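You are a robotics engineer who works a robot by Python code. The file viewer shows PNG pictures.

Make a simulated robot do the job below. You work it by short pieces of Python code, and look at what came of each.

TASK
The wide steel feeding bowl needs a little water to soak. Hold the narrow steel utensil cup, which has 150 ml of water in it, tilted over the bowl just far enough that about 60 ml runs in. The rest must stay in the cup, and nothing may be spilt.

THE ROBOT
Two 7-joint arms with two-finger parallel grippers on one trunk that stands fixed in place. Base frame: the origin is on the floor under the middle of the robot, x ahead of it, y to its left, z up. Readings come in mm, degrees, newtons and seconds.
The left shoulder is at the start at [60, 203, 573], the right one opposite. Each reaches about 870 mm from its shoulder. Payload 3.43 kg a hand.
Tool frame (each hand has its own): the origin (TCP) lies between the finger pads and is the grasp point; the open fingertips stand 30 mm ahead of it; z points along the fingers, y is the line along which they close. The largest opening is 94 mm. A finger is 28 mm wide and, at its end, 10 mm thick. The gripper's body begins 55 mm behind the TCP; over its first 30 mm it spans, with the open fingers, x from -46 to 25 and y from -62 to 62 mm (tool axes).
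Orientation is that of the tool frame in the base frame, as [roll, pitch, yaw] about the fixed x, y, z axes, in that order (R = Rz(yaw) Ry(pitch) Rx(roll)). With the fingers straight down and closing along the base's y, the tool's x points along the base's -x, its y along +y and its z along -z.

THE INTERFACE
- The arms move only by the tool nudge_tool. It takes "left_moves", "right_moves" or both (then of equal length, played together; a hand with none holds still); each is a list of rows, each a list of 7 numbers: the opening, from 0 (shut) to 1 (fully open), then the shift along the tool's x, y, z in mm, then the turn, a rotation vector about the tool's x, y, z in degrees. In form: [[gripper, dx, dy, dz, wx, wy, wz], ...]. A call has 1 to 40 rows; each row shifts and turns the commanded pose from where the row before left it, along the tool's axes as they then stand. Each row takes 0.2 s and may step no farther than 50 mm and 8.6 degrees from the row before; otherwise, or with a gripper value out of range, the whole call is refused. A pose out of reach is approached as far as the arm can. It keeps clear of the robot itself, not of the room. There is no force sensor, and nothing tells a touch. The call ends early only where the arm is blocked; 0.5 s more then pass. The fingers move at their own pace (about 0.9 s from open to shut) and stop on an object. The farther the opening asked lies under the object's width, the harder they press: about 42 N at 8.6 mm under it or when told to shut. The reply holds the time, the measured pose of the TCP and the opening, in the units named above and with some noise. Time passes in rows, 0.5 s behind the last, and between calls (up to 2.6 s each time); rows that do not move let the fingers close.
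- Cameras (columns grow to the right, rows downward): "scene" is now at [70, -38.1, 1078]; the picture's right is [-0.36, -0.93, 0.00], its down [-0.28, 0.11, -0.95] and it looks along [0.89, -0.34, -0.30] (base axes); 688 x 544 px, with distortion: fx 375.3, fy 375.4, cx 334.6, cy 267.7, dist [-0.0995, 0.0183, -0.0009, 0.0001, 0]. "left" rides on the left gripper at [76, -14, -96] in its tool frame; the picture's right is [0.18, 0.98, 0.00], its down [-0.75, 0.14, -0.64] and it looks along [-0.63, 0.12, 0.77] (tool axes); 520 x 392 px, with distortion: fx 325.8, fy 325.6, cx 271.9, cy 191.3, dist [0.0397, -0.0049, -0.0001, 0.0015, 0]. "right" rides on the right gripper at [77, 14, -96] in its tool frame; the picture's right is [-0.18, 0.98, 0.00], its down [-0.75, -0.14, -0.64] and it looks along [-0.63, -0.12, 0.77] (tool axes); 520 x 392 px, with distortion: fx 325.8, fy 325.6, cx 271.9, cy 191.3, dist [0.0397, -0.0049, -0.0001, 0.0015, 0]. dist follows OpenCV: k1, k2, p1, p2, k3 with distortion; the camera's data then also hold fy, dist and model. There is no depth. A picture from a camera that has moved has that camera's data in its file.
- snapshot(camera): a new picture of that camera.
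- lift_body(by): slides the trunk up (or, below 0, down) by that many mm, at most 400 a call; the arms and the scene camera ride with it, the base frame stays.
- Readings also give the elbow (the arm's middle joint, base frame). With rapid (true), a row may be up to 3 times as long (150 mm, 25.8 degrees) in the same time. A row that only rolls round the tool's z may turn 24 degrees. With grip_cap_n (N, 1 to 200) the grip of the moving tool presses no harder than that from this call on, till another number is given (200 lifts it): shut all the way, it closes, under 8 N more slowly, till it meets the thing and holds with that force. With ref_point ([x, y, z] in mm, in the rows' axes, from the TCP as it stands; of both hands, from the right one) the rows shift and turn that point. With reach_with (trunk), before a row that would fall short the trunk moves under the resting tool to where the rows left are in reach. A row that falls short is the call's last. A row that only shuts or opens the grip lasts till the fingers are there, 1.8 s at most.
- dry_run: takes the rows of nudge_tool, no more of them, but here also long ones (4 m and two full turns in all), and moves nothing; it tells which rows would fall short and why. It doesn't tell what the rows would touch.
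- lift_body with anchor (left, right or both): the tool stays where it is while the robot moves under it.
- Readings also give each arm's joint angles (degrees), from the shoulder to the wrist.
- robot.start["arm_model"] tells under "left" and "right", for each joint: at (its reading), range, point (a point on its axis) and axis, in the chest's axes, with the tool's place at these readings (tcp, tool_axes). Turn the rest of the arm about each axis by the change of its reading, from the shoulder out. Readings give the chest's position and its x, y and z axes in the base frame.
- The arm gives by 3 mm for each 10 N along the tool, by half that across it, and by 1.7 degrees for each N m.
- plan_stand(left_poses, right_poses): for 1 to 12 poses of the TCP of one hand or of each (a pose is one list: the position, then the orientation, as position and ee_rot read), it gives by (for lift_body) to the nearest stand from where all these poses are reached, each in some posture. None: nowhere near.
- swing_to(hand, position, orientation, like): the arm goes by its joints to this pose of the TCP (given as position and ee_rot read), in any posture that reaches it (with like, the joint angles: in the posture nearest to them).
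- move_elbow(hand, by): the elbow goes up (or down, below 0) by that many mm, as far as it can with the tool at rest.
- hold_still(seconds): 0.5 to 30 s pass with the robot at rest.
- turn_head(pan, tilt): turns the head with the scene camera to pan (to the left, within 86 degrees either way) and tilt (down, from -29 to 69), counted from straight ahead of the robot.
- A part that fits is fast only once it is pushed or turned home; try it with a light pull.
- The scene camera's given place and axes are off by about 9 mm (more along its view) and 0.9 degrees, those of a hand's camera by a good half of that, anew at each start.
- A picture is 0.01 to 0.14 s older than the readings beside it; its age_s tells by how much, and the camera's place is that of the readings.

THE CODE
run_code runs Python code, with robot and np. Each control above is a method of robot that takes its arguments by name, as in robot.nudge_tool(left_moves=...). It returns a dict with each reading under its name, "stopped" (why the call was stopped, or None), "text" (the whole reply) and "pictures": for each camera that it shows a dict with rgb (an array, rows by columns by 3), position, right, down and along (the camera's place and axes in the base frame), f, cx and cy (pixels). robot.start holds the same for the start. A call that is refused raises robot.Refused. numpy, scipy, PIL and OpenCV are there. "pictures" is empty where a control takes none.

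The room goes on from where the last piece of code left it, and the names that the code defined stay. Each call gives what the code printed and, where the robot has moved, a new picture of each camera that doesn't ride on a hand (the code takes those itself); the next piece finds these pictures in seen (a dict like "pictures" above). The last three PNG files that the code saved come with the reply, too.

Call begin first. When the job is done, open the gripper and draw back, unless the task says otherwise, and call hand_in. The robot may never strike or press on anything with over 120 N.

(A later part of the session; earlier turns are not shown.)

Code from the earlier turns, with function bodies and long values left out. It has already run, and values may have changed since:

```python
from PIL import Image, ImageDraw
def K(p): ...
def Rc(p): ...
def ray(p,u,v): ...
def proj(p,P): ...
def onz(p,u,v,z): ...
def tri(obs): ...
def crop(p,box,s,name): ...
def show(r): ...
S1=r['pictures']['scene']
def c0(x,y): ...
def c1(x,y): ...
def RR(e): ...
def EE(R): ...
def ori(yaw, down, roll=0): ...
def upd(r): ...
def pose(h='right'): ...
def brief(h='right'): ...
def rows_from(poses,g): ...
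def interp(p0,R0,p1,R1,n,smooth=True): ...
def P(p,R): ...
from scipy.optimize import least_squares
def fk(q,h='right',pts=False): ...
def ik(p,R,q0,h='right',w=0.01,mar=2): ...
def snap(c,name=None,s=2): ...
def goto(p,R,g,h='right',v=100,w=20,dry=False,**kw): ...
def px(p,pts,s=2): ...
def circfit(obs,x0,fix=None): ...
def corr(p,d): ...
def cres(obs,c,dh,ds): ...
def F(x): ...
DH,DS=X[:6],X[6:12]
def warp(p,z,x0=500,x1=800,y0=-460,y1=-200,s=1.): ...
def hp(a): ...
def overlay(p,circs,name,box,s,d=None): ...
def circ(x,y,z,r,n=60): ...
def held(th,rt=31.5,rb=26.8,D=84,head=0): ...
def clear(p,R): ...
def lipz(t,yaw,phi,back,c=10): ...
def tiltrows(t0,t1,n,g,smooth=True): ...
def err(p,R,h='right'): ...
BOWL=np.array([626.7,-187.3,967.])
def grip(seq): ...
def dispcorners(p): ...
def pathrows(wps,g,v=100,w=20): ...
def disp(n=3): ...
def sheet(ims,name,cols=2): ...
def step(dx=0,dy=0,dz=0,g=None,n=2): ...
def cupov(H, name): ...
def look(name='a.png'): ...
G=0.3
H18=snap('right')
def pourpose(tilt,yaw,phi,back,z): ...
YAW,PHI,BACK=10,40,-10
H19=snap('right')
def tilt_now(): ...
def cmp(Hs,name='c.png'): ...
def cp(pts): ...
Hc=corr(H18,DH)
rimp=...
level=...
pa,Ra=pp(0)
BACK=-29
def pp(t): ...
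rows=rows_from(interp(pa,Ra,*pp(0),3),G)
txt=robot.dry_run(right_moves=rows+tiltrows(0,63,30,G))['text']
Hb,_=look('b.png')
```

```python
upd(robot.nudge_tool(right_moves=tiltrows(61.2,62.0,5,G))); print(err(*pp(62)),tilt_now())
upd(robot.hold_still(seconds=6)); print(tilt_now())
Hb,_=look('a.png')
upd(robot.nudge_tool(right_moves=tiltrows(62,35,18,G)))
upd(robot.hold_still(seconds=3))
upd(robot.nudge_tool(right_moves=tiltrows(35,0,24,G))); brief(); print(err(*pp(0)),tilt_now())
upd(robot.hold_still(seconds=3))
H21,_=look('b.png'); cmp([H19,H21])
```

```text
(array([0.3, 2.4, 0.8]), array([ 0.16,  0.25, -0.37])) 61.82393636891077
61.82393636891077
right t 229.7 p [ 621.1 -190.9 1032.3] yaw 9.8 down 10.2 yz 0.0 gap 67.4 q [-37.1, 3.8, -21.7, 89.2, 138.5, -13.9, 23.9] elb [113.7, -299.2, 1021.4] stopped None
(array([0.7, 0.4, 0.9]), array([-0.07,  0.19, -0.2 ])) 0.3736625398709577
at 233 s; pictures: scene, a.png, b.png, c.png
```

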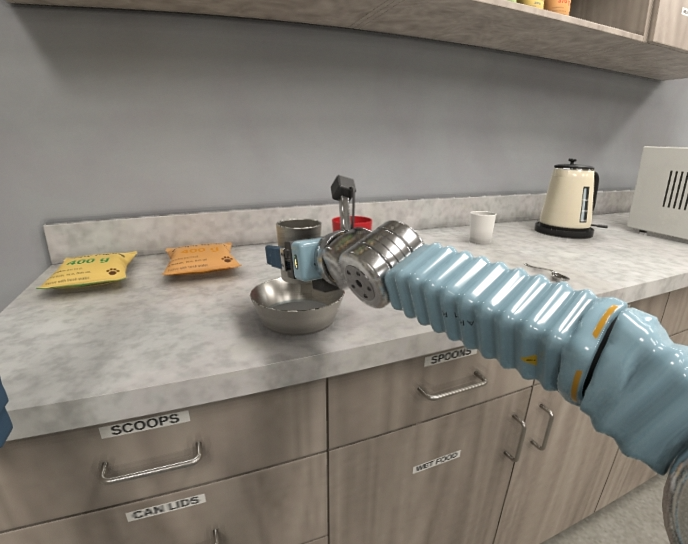

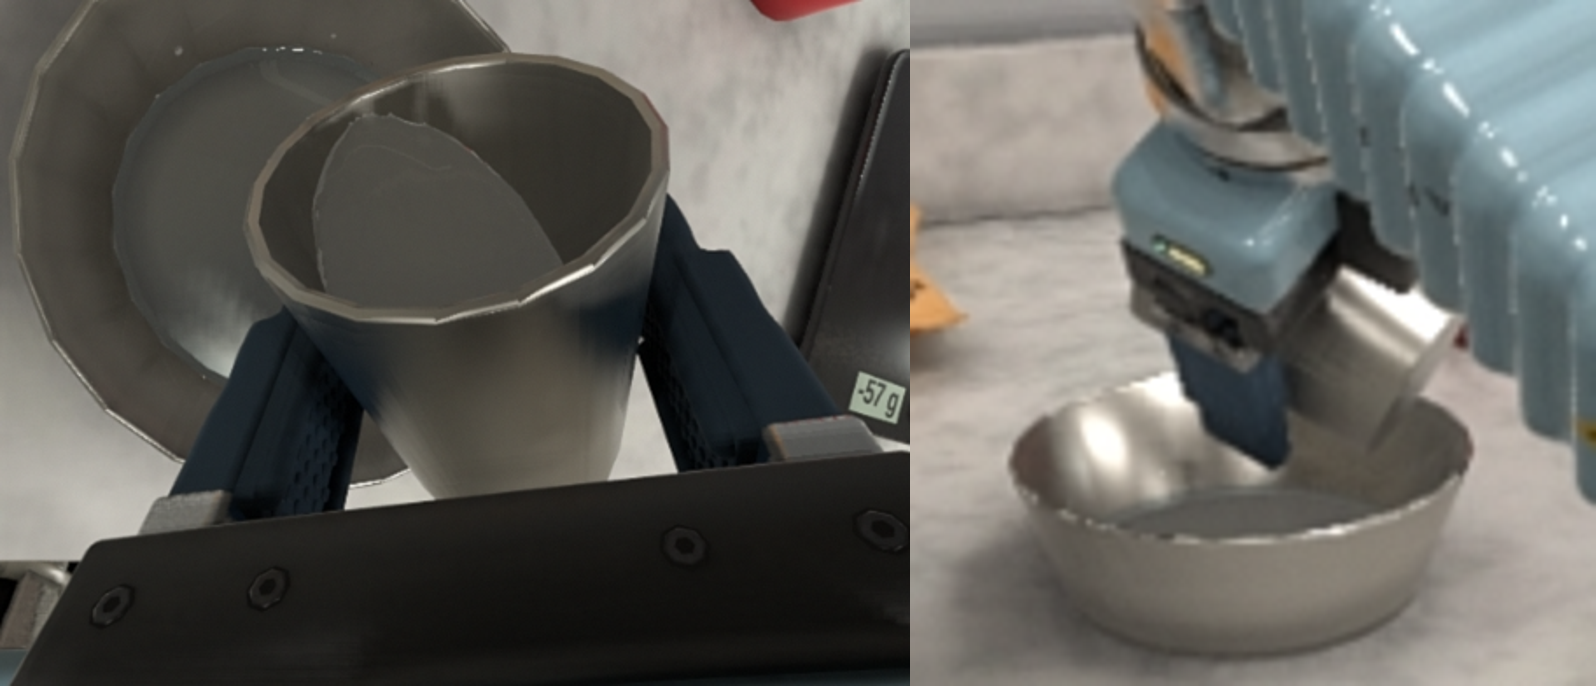

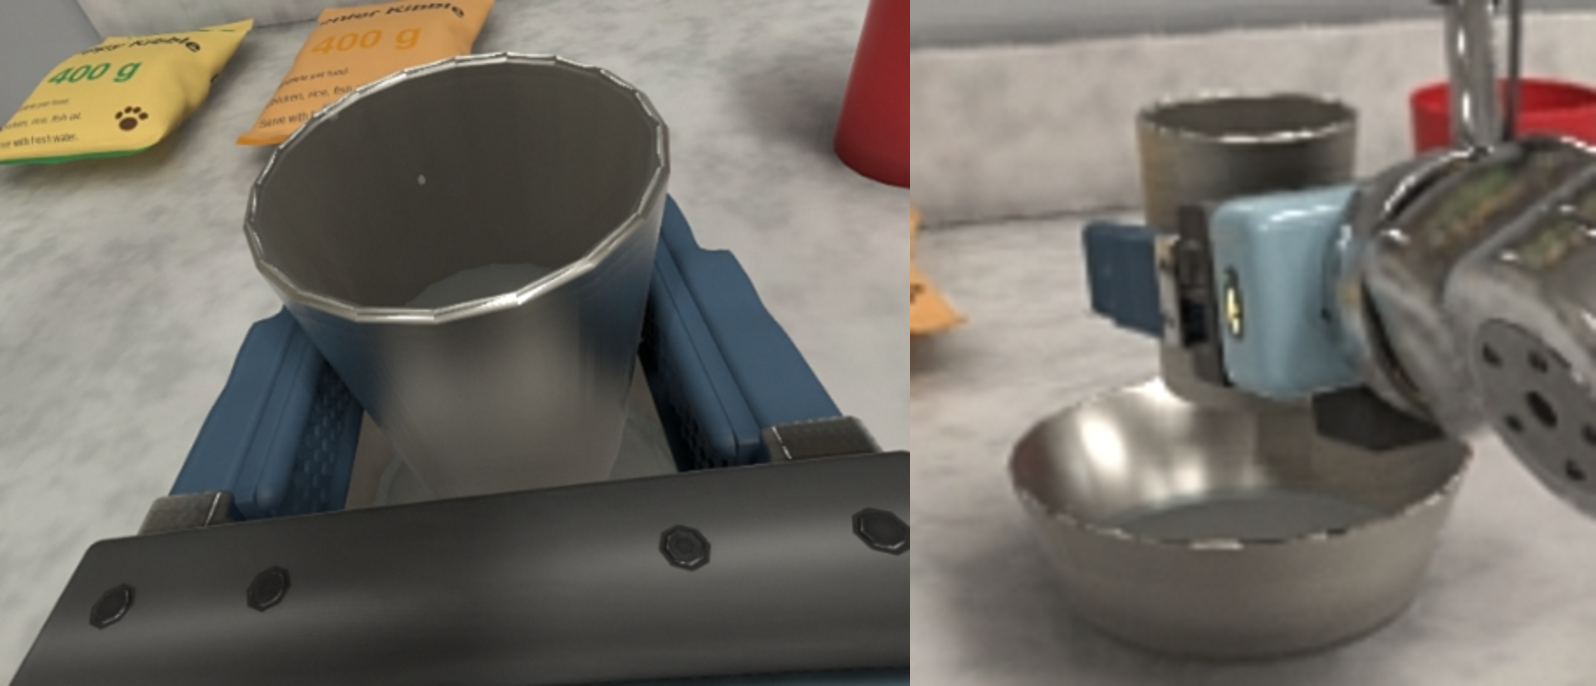

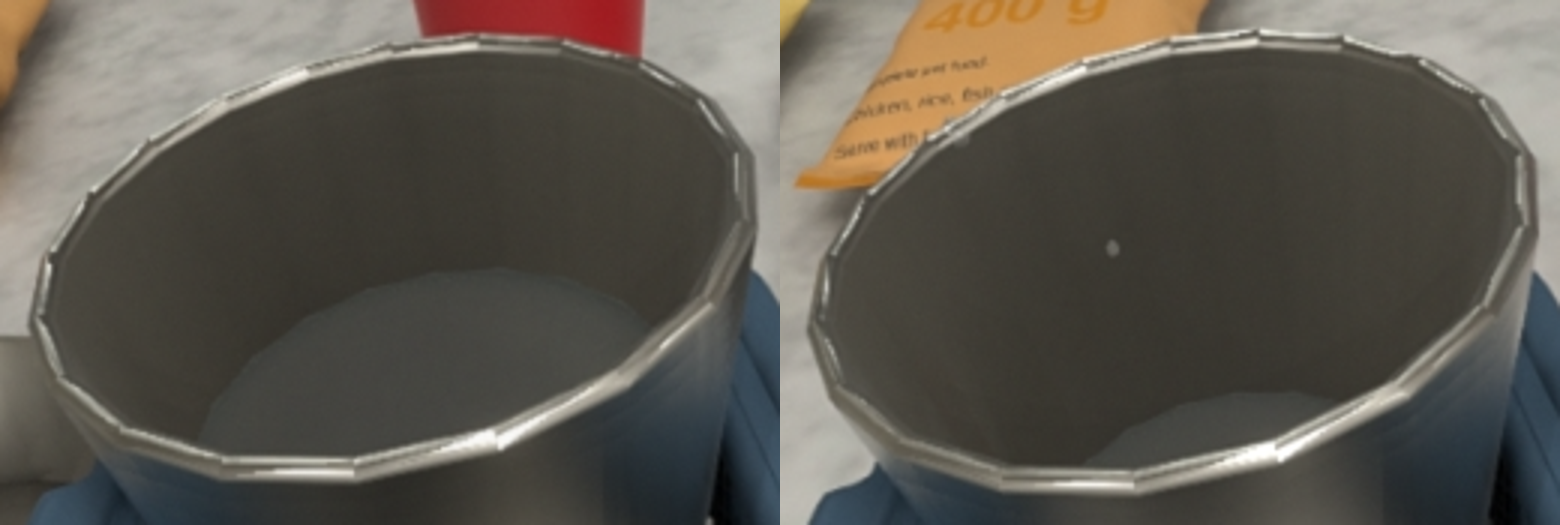

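```python
for RO in (33.4,34.5):
    s=least_squares(lambda x:[np.hypot(*(onz(Hc,u,v,x[2])[:2]-x[:2]))-RO for u,v in rimp],[550,-341,1004]); c=s.x
    f0,r0=level([(205,430),(250,362),(330,305),(420,275),(500,268),(570,278),(630,303)],c,RO)
    f1,r1=level([(310,460),(350,425),(425,398),(500,392),(555,400)],c,RO)
    print(round(f0,1),round(f1,1),'poured',round(np.pi*((r0+r1)/2)**2*(f1-f0)/1000*.984,1))
goto((570,-341,1030),ori(0,10.7),G,v=70)
txt=robot.dry_run(right_moves=pathrows([((692,-528,1000),ori(0,10.7)),((692,-528,979),ori(0,10.7))],G,v=100))['text']; print(txt)
if 'every row' in txt:
    goto((692,-528,1000),ori(0,10.7),G,v=60)
crop(snap('scene'),(370,170,630,350),5,'a.png')
```

```text
29.1 50.1 poured 56.3
30.1 51.9 poured 62.4
right t 236.4 p [ 568.9 -339.9 1029.8] yaw 0.2 down 10.7 yz -0.3 gap 67.4 q [-33.7, -8.8, -28.5, 94.1, 143.4, -16.1, 12.8] elb [51.0, -345.3, 1006.5] stopped None
every row is in reach
right t 243.5 p [ 691.9 -528.6 1000.6] yaw -0.4 down 10.6 yz 0.2 gap 67.4 q [-127.7, -38.5, -101.5, 44.0, 132.4, -38.3, -17.4] elb [222.8, -435.5, 888.4] stopped None
at 244 s; pictures: scene, a.png
```

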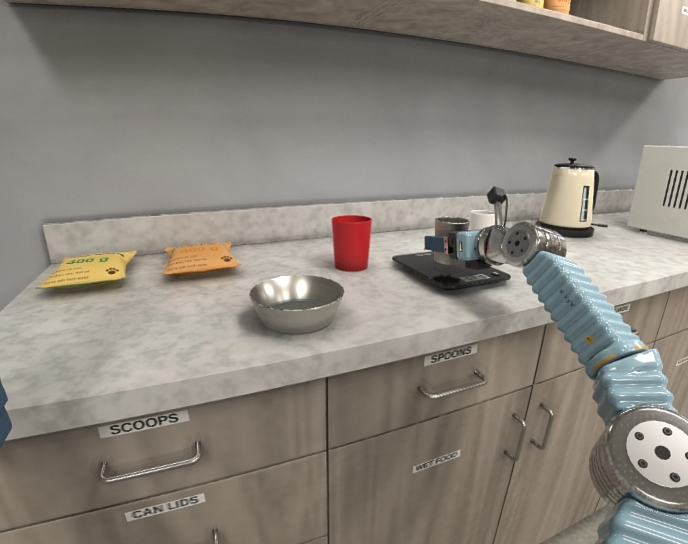

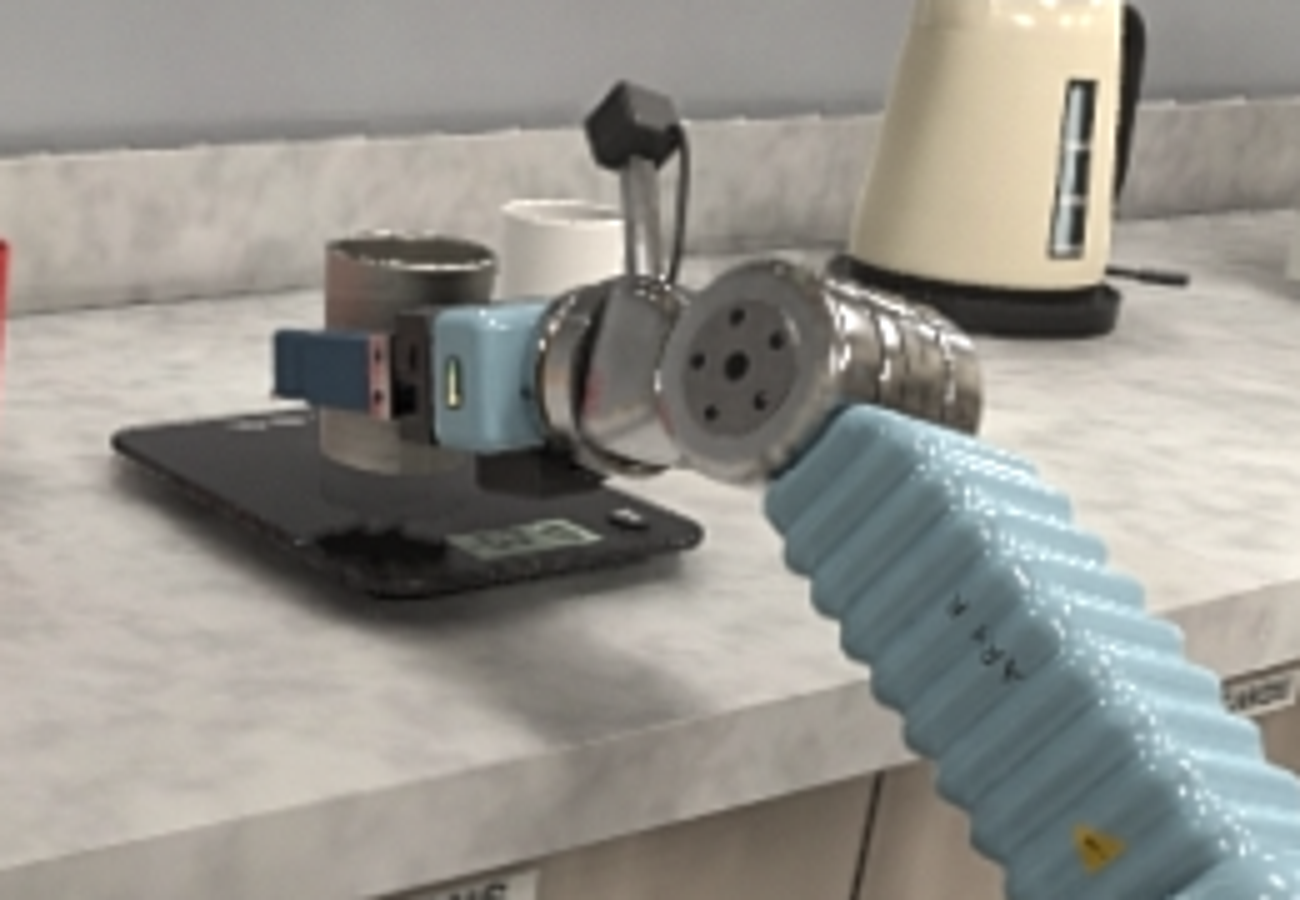

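```python
def wstep(d,g=None,n=3):
    v=pose()[1].T@np.array(d,float); step(*map(float,v),g=g,n=n)
wstep([0,0,-17],n=6); ims=[disp()]
wstep([0,0,-(pose()[0][2]-979.5)]); ims.append(disp())
sheet(ims,'a.png')
```

```text
right t 245.1 p [ 691.5 -528.3  984.9] yaw -0.3 down 10.6 yz 0.2 gap 67.4 q [-123.9, -38.5, -100.7, 49.4, 132.1, -34.8, -15.6] elb [213.7, -444.3, 886.3] stopped None
right t 246.0 p [ 691.7 -528.5  978.7] yaw -0.2 down 10.6 yz 0.2 gap 67.4 q [-122.9, -38.5, -100.5, 50.8, 132.0, -34.0, -15.2] elb [209.4, -446.4, 886.1] stopped None
at 246 s; pictures: scene, a.png
```

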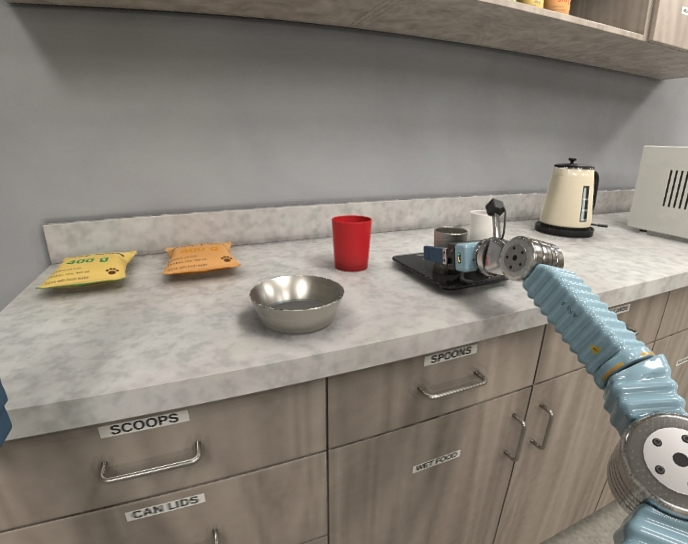

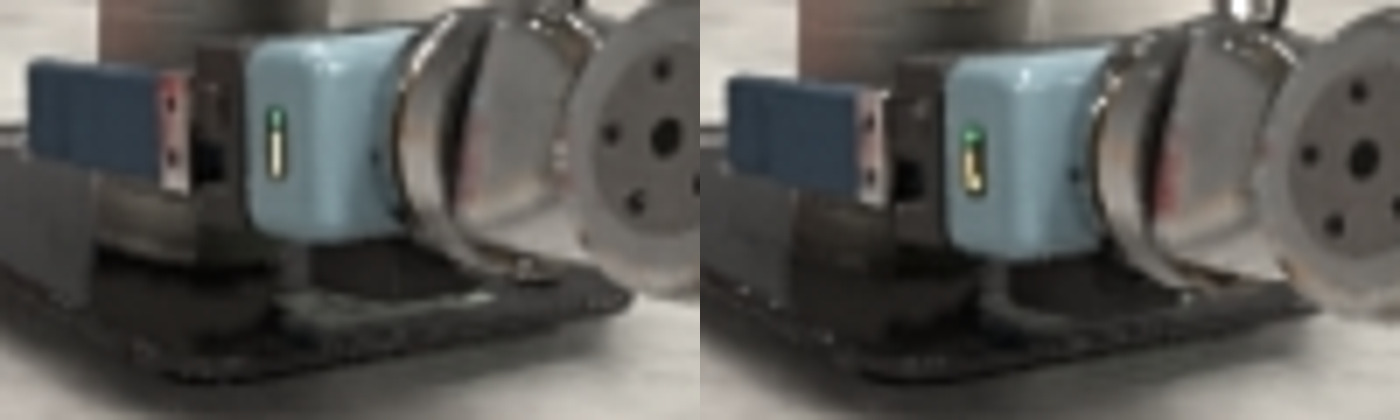

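```python
SP=pose()[0].copy()
grip([0.5,0.6,0.66,0.70,0.74,0.80,0.9,1,1])
wstep([0,0,8],g=1)
goto((612,-528.5,990),ori(0,10.5),1,v=70)
goto((560,-535,1010),ori(0,10.5),1,v=70)
upd(robot.hold_still(seconds=1))
H22=snap('right','r.png')
```

```text
right t 248.6 p [ 691.7 -528.8  977.9] yaw -0.3 down 10.6 yz -0.1 gap 93.9 q [-122.8, -38.6, -100.4, 50.9, 131.9, -34.0, -14.9] elb [207.1, -446.8, 884.2] stopped None
right t 249.7 p [ 691.3 -528.2  985.8] yaw -0.2 down 10.7 yz -0.1 gap 93.9 q [-124.5, -38.7, -100.4, 48.5, 131.6, -35.6, -15.4] elb [214.8, -444.3, 887.1] stopped None
right t 251.8 p [ 612.  -530.2  989.9] yaw -0.1 down 10.3 yz 0.1 gap 93.9 q [-97.3, -31.4, -85.9, 69.9, 139.6, -28.9, -13.8] elb [120.4, -462.3, 909.9] stopped None
right t 253.7 p [ 560.8 -533.6 1010.7] yaw -0.0 down 10.3 yz 0.1 gap 93.9 q [-83.8, -31.6, -71.8, 74.5, 139.1, -32.5, -12.8] elb [75.0, -469.8, 912.9] stopped None
at 255 s; pictures: scene, r.png
```

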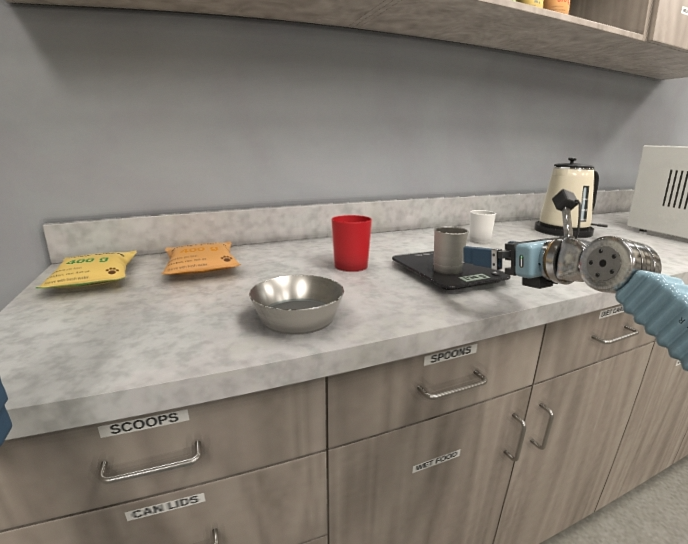

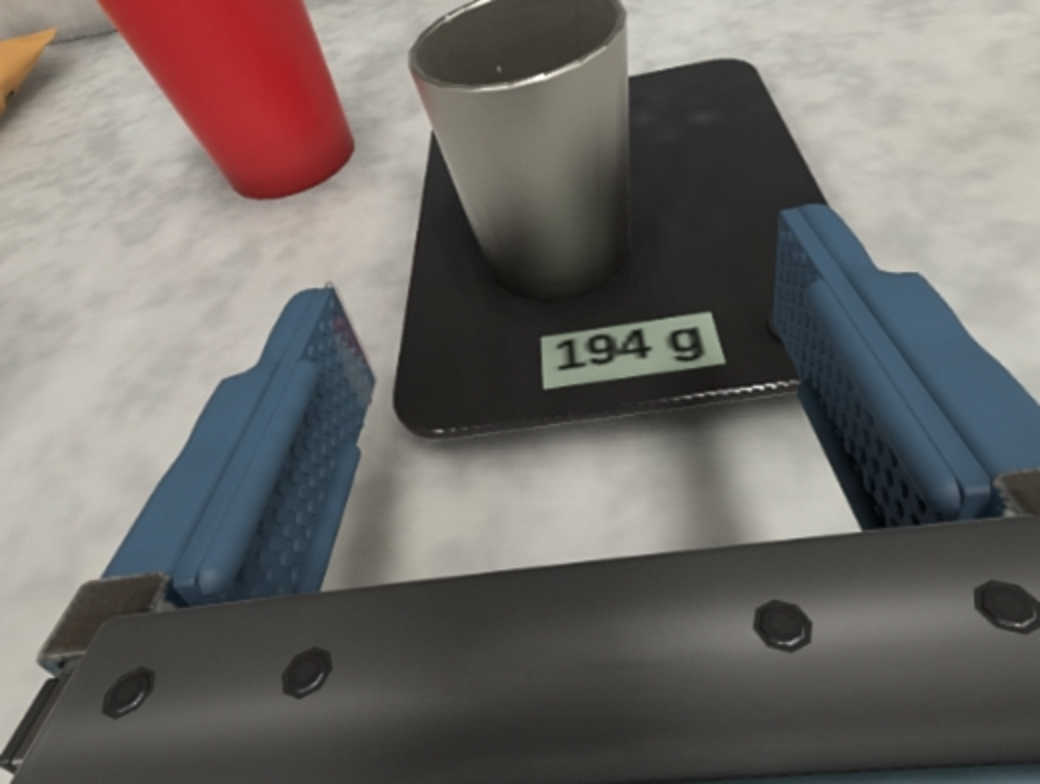

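```python
goto((612,-528.5,990),ori(0,10),1,v=70)
goto((691,-528.5,987),ori(0,10),1,v=60)
H23=snap('right')
overlay(H23,[circ(SP[0]+4,SP[1],1023.5,33.4)],'b.png',(0,0,520,392),2)
```

```text
right t 256.3 p [ 612.3 -527.7  988.6] yaw -0.0 down 10.3 yz 0.1 gap 93.9 q [-97.3, -32.8, -83.7, 70.3, 135.3, -29.8, -11.1] elb [120.4, -468.1, 904.2] stopped None
right t 258.9 p [ 689.5 -529.   987.7] yaw 0.1 down 10.2 yz 0.1 gap 93.9 q [-123.6, -40.2, -95.9, 48.6, 127.3, -36.8, -14.5] elb [216.3, -451.8, 878.6] stopped None
at 259 s; pictures: scene, b.png
```

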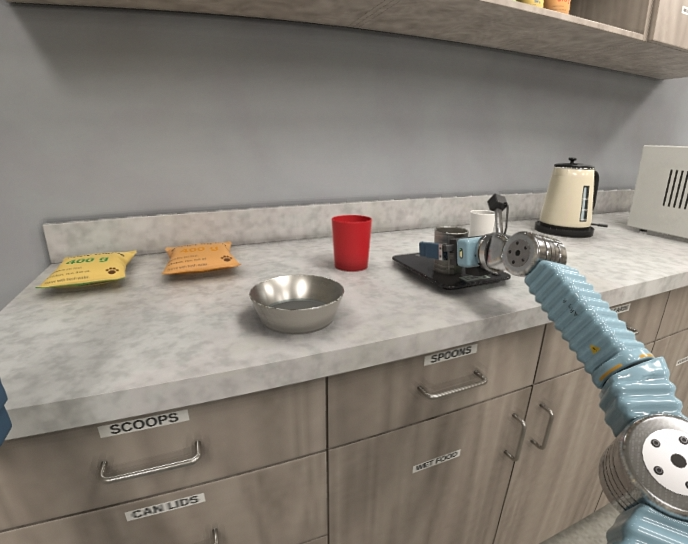

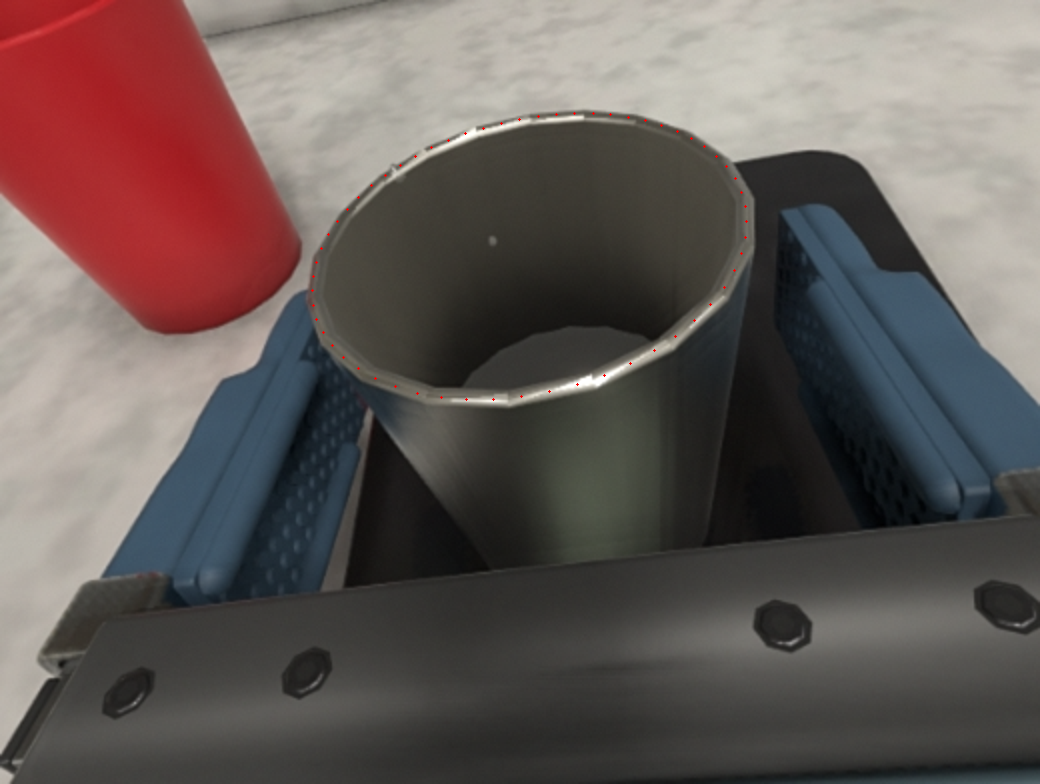

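```python
grip([0.86,0.80,0.76,0.72,0.68,0.64,0.58,0.5,G,G]); ZG=pose()[0][2]
goto((684,-524,1010),ori(0,10),G,v=40)
print(goto((543,-341,1010),ori(0,10),G,v=60,dry=True))
goto((543,-341,1010),ori(0,10),G,v=60)
goto((543,-341,ZG-17.5+6),ori(0,10),G,v=40)
snap('right','r.png'); crop(snap('scene'),(340,220,520,360),6,'a.png')
```

```text
right t 261.9 p [ 689.8 -529.2  987.5] yaw 0.1 down 10.0 yz 0.2 gap 67.9 q [-123.4, -39.7, -97.3, 49.2, 129.0, -35.7, -15.0] elb [214.2, -451.5, 883.6] stopped None
right t 263.3 p [ 684.3 -523.9 1010.7] yaw 0.1 down 10.1 yz 0.0 gap 67.9 q [-126.0, -38.6, -96.9, 45.4, 128.4, -39.4, -15.1] elb [214.9, -438.8, 887.4] stopped None
every row is in reach
right t 269.9 p [ 542.5 -341.2 1008.1] yaw -0.1 down 10.0 yz 0.1 gap 67.9 q [-44.6, -16.1, -34.7, 102.3, 117.8, -17.6, 33.7] elb [28.1, -373.4, 990.1] stopped None
right t 271.4 p [ 543.9 -341.1  977.9] yaw 0.1 down 10.0 yz -0.5 gap 67.9 q [-35.9, -15.4, -30.9, 107.9, 108.7, -10.9, 44.8] elb [22.3, -368.4, 995.7] stopped None
at 271 s; pictures: scene, r.png, a.png
```

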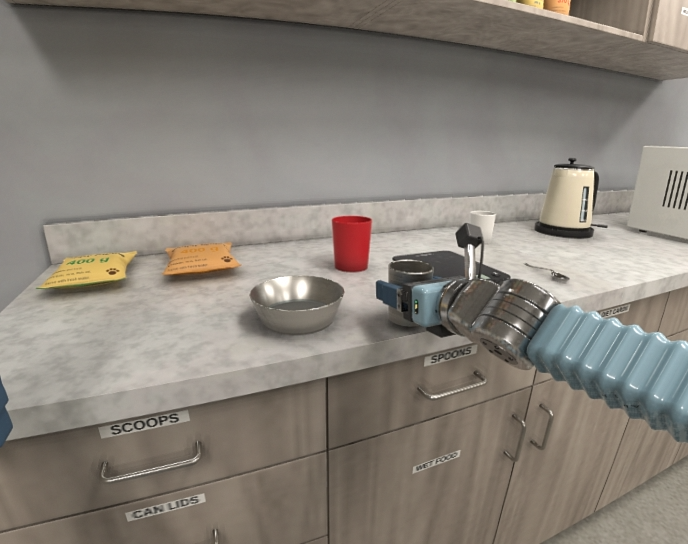

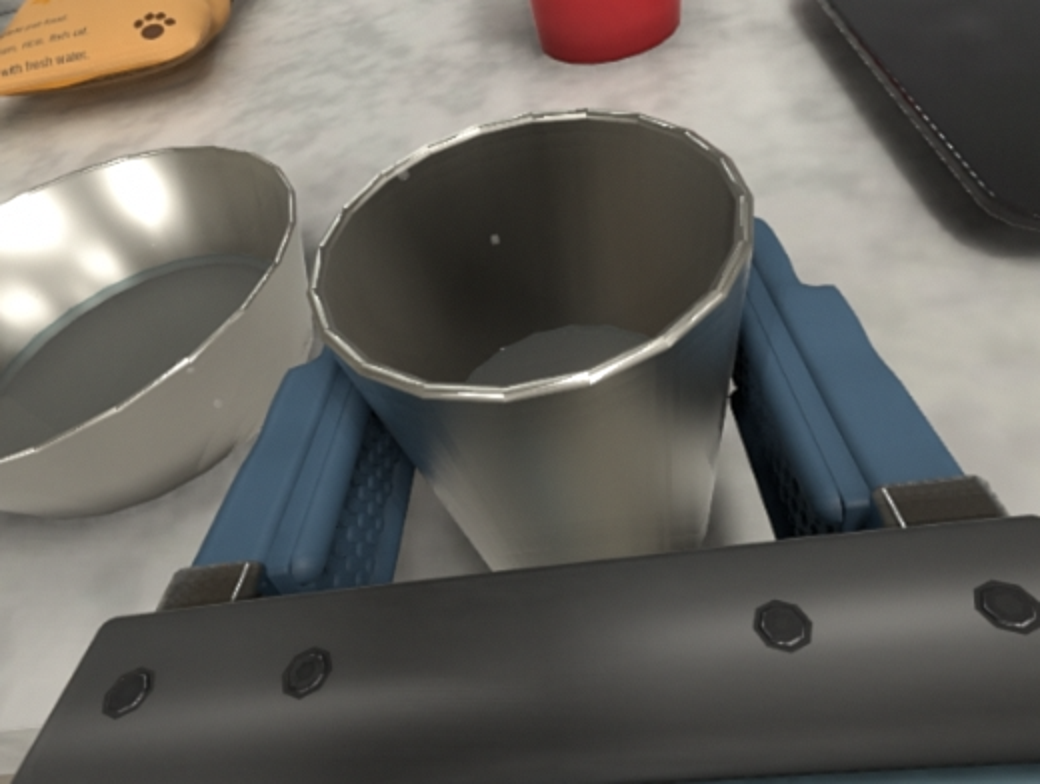

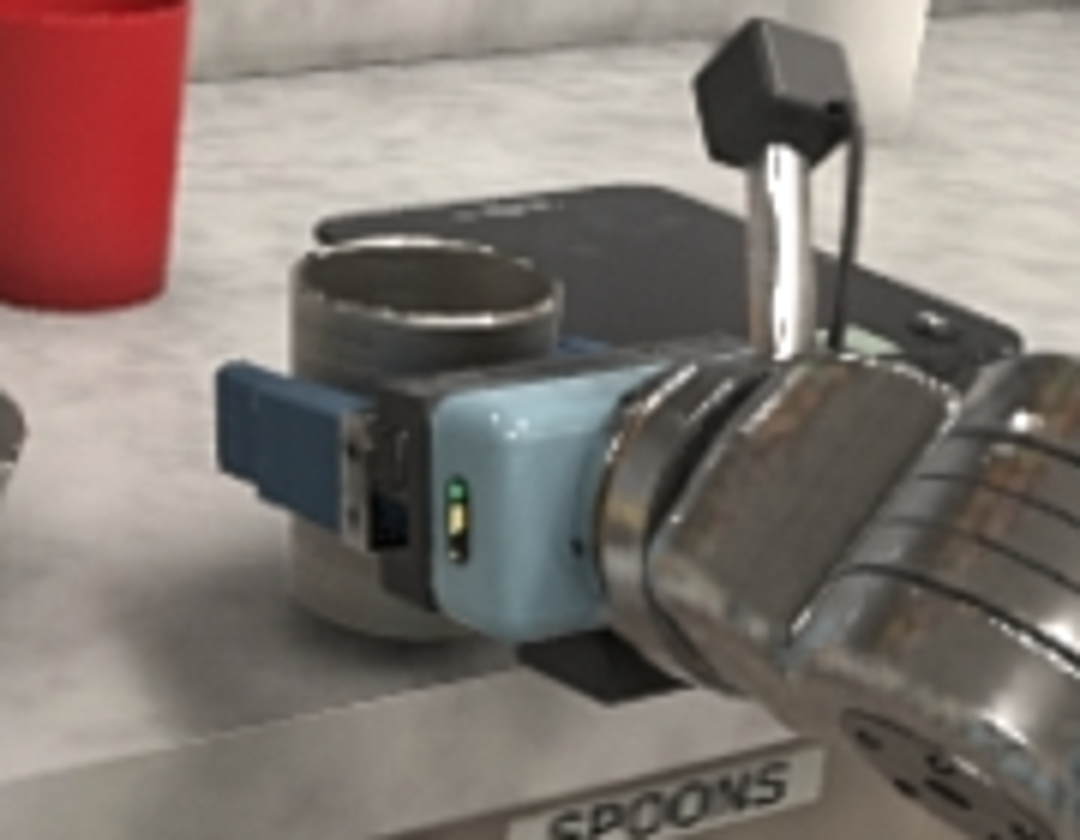

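```python
wstep([2,0,-8.5],n=6)
grip([0.5,0.6,0.66,0.70,0.74,0.80,0.9,1,1])
goto((455,-341,980),ori(0,10),1,v=70)
goto((440,-300,1070),ori(0,10),1)
snap('right','r0.png')
goto((500,-225,1060),ori(0,20),1)
H24=snap('right','r1.png')
crop(snap('scene'),(220,240,460,370),6,'a.png')
```

```text
right t 273.3 p [ 544.4 -339.6  970.7] yaw 0.3 down 9.9 yz -0.4 gap 67.9 q [-32.1, -14.6, -28.8, 109.1, 104.2, -8.6, 49.9] elb [25.1, -360.4, 997.6] stopped None
right t 275.9 p [ 544.6 -342.2  967.9] yaw 0.3 down 10.0 yz -0.2 gap 93.9 q [-32.1, -14.5, -29.1, 109.1, 104.3, -8.3, 49.6] elb [25.1, -360.4, 997.6] stopped None
right t 278.6 p [ 456.  -339.5  980.9] yaw -0.3 down 10.0 yz -0.2 gap 93.9 q [-33.4, -30.6, -21.0, 118.4, 107.5, -21.1, 43.4] elb [-52.7, -392.7, 955.3] stopped None
right t 280.4 p [ 439.9 -300.2 1069.1] yaw -0.0 down 9.9 yz 0.4 gap 93.9 q [-39.6, -27.6, -12.1, 105.2, 117.2, -37.3, 35.7] elb [-30.9, -397.6, 963.0] stopped None
right t 282.4 p [ 499.9 -224.9 1059.3] yaw 0.1 down 20.1 yz -0.3 gap 93.9 q [-41.0, -11.7, -10.3, 94.2, 123.5, -45.4, 37.5] elb [39.5, -348.7, 1006.0] stopped None
at 282 s; pictures: scene, r0.png, r1.png, a.png
```

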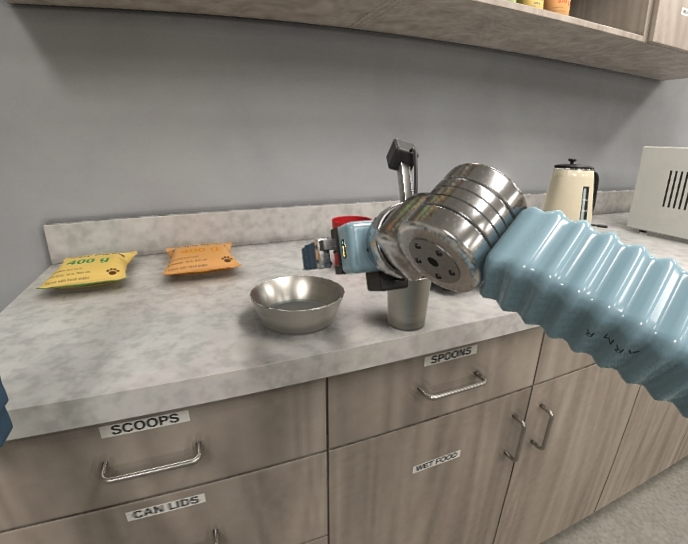

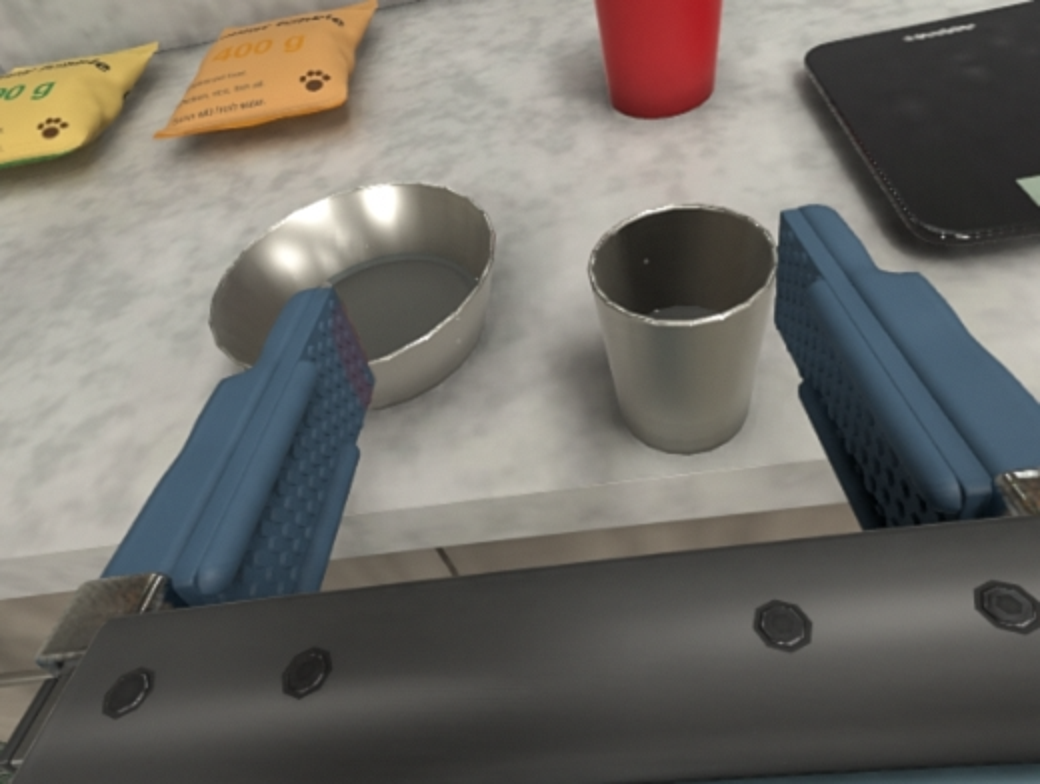

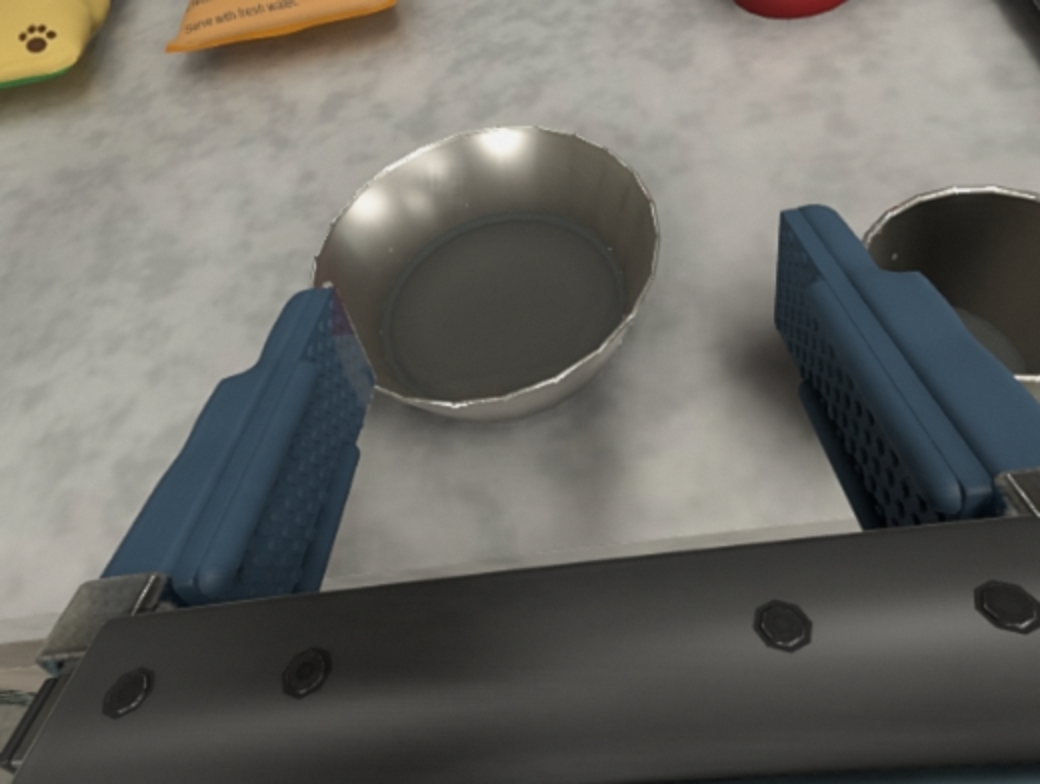

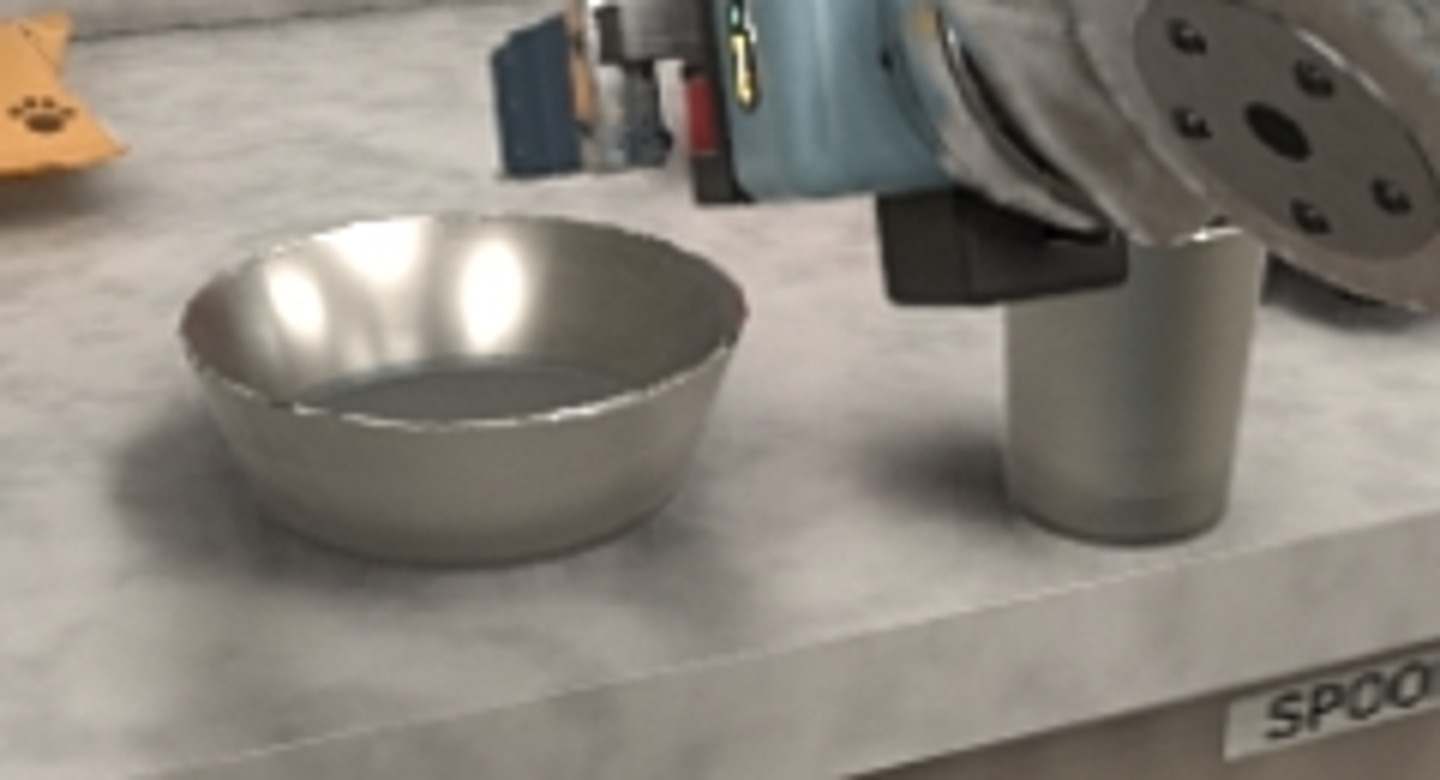

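```python
goto((420,-260,1075),ori(0,10),1)
goto((370,-400,1050),ori(0,10),1)
upd(robot.hold_still(seconds=2))
SF=snap('scene'); snap('right','r.png')
sheet([Image.fromarray(x['rgb']).crop((20,140,688,380)).resize((1336,480),Image.BICUBIC) for x in (S1,SF)],'a.png',cols=1)
```

```text
right t 284.1 p [ 419.4 -259.  1075.4] yaw 0.1 down 9.9 yz -0.1 gap 93.9 q [-39.2, -27.3, -4.7, 106.9, 114.1, -42.6, 43.1] elb [-32.9, -387.3, 965.5] stopped None
right t 287.4 p [ 370.6 -399.3 1051.6] yaw 0.2 down 10.0 yz -0.1 gap 93.9 q [-46.4, -44.0, -18.6, 106.2, 122.2, -45.5, 18.9] elb [-79.0, -448.2, 892.4] stopped None
at 289 s; pictures: scene, r.png, a.png
```

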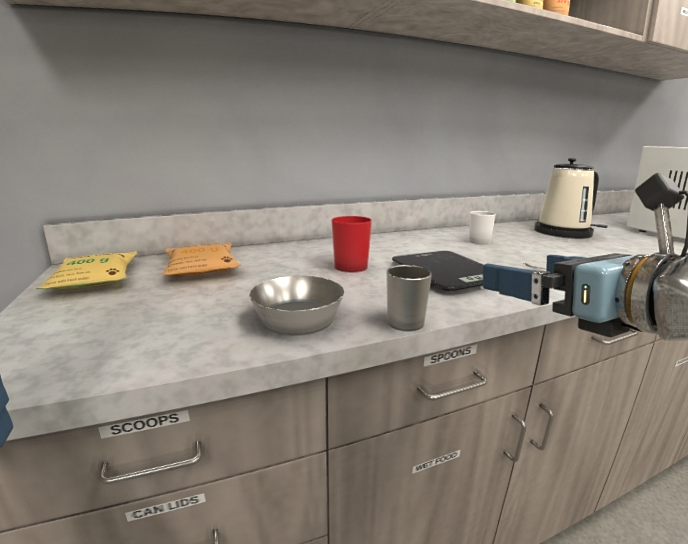

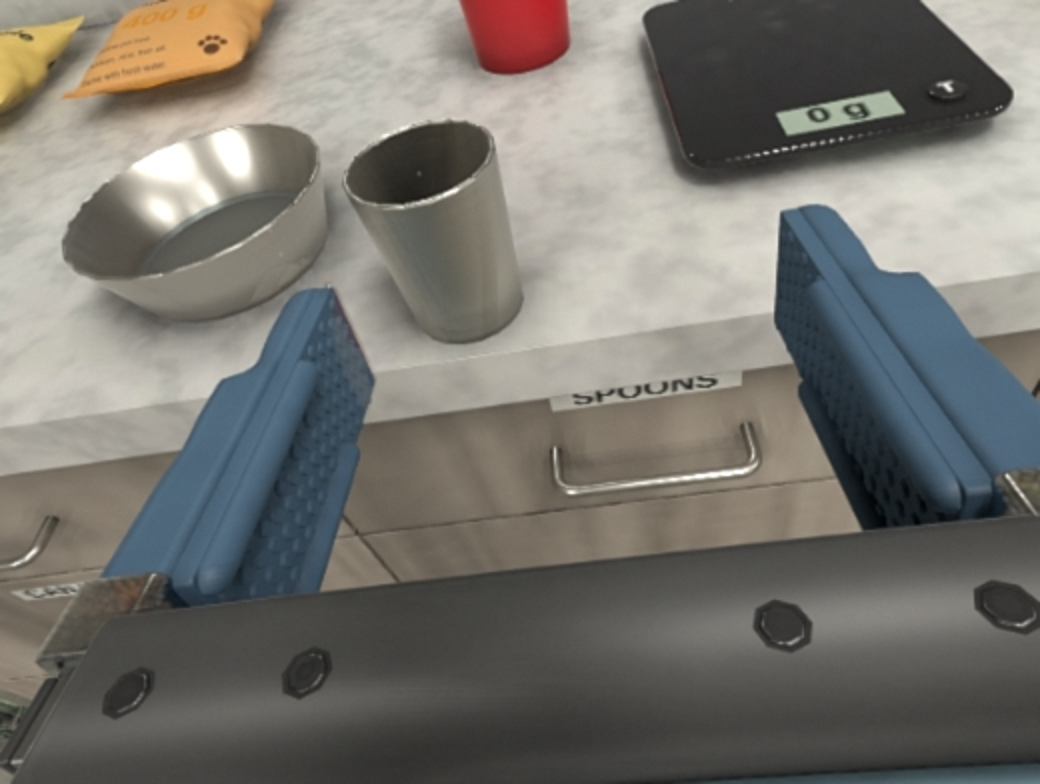

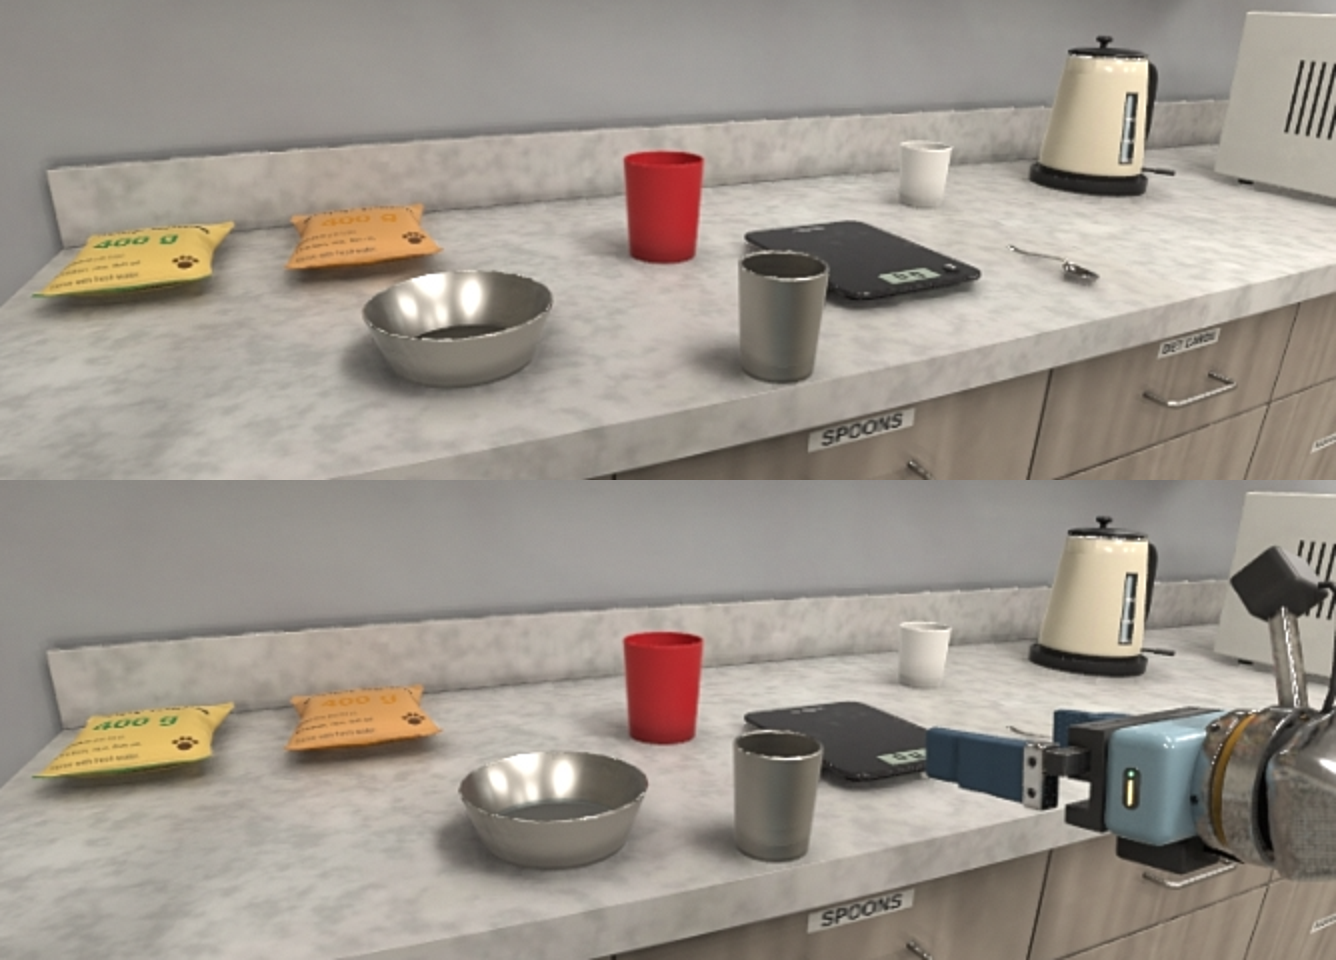

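Request:
hand_in()

```text
Handed in.
```

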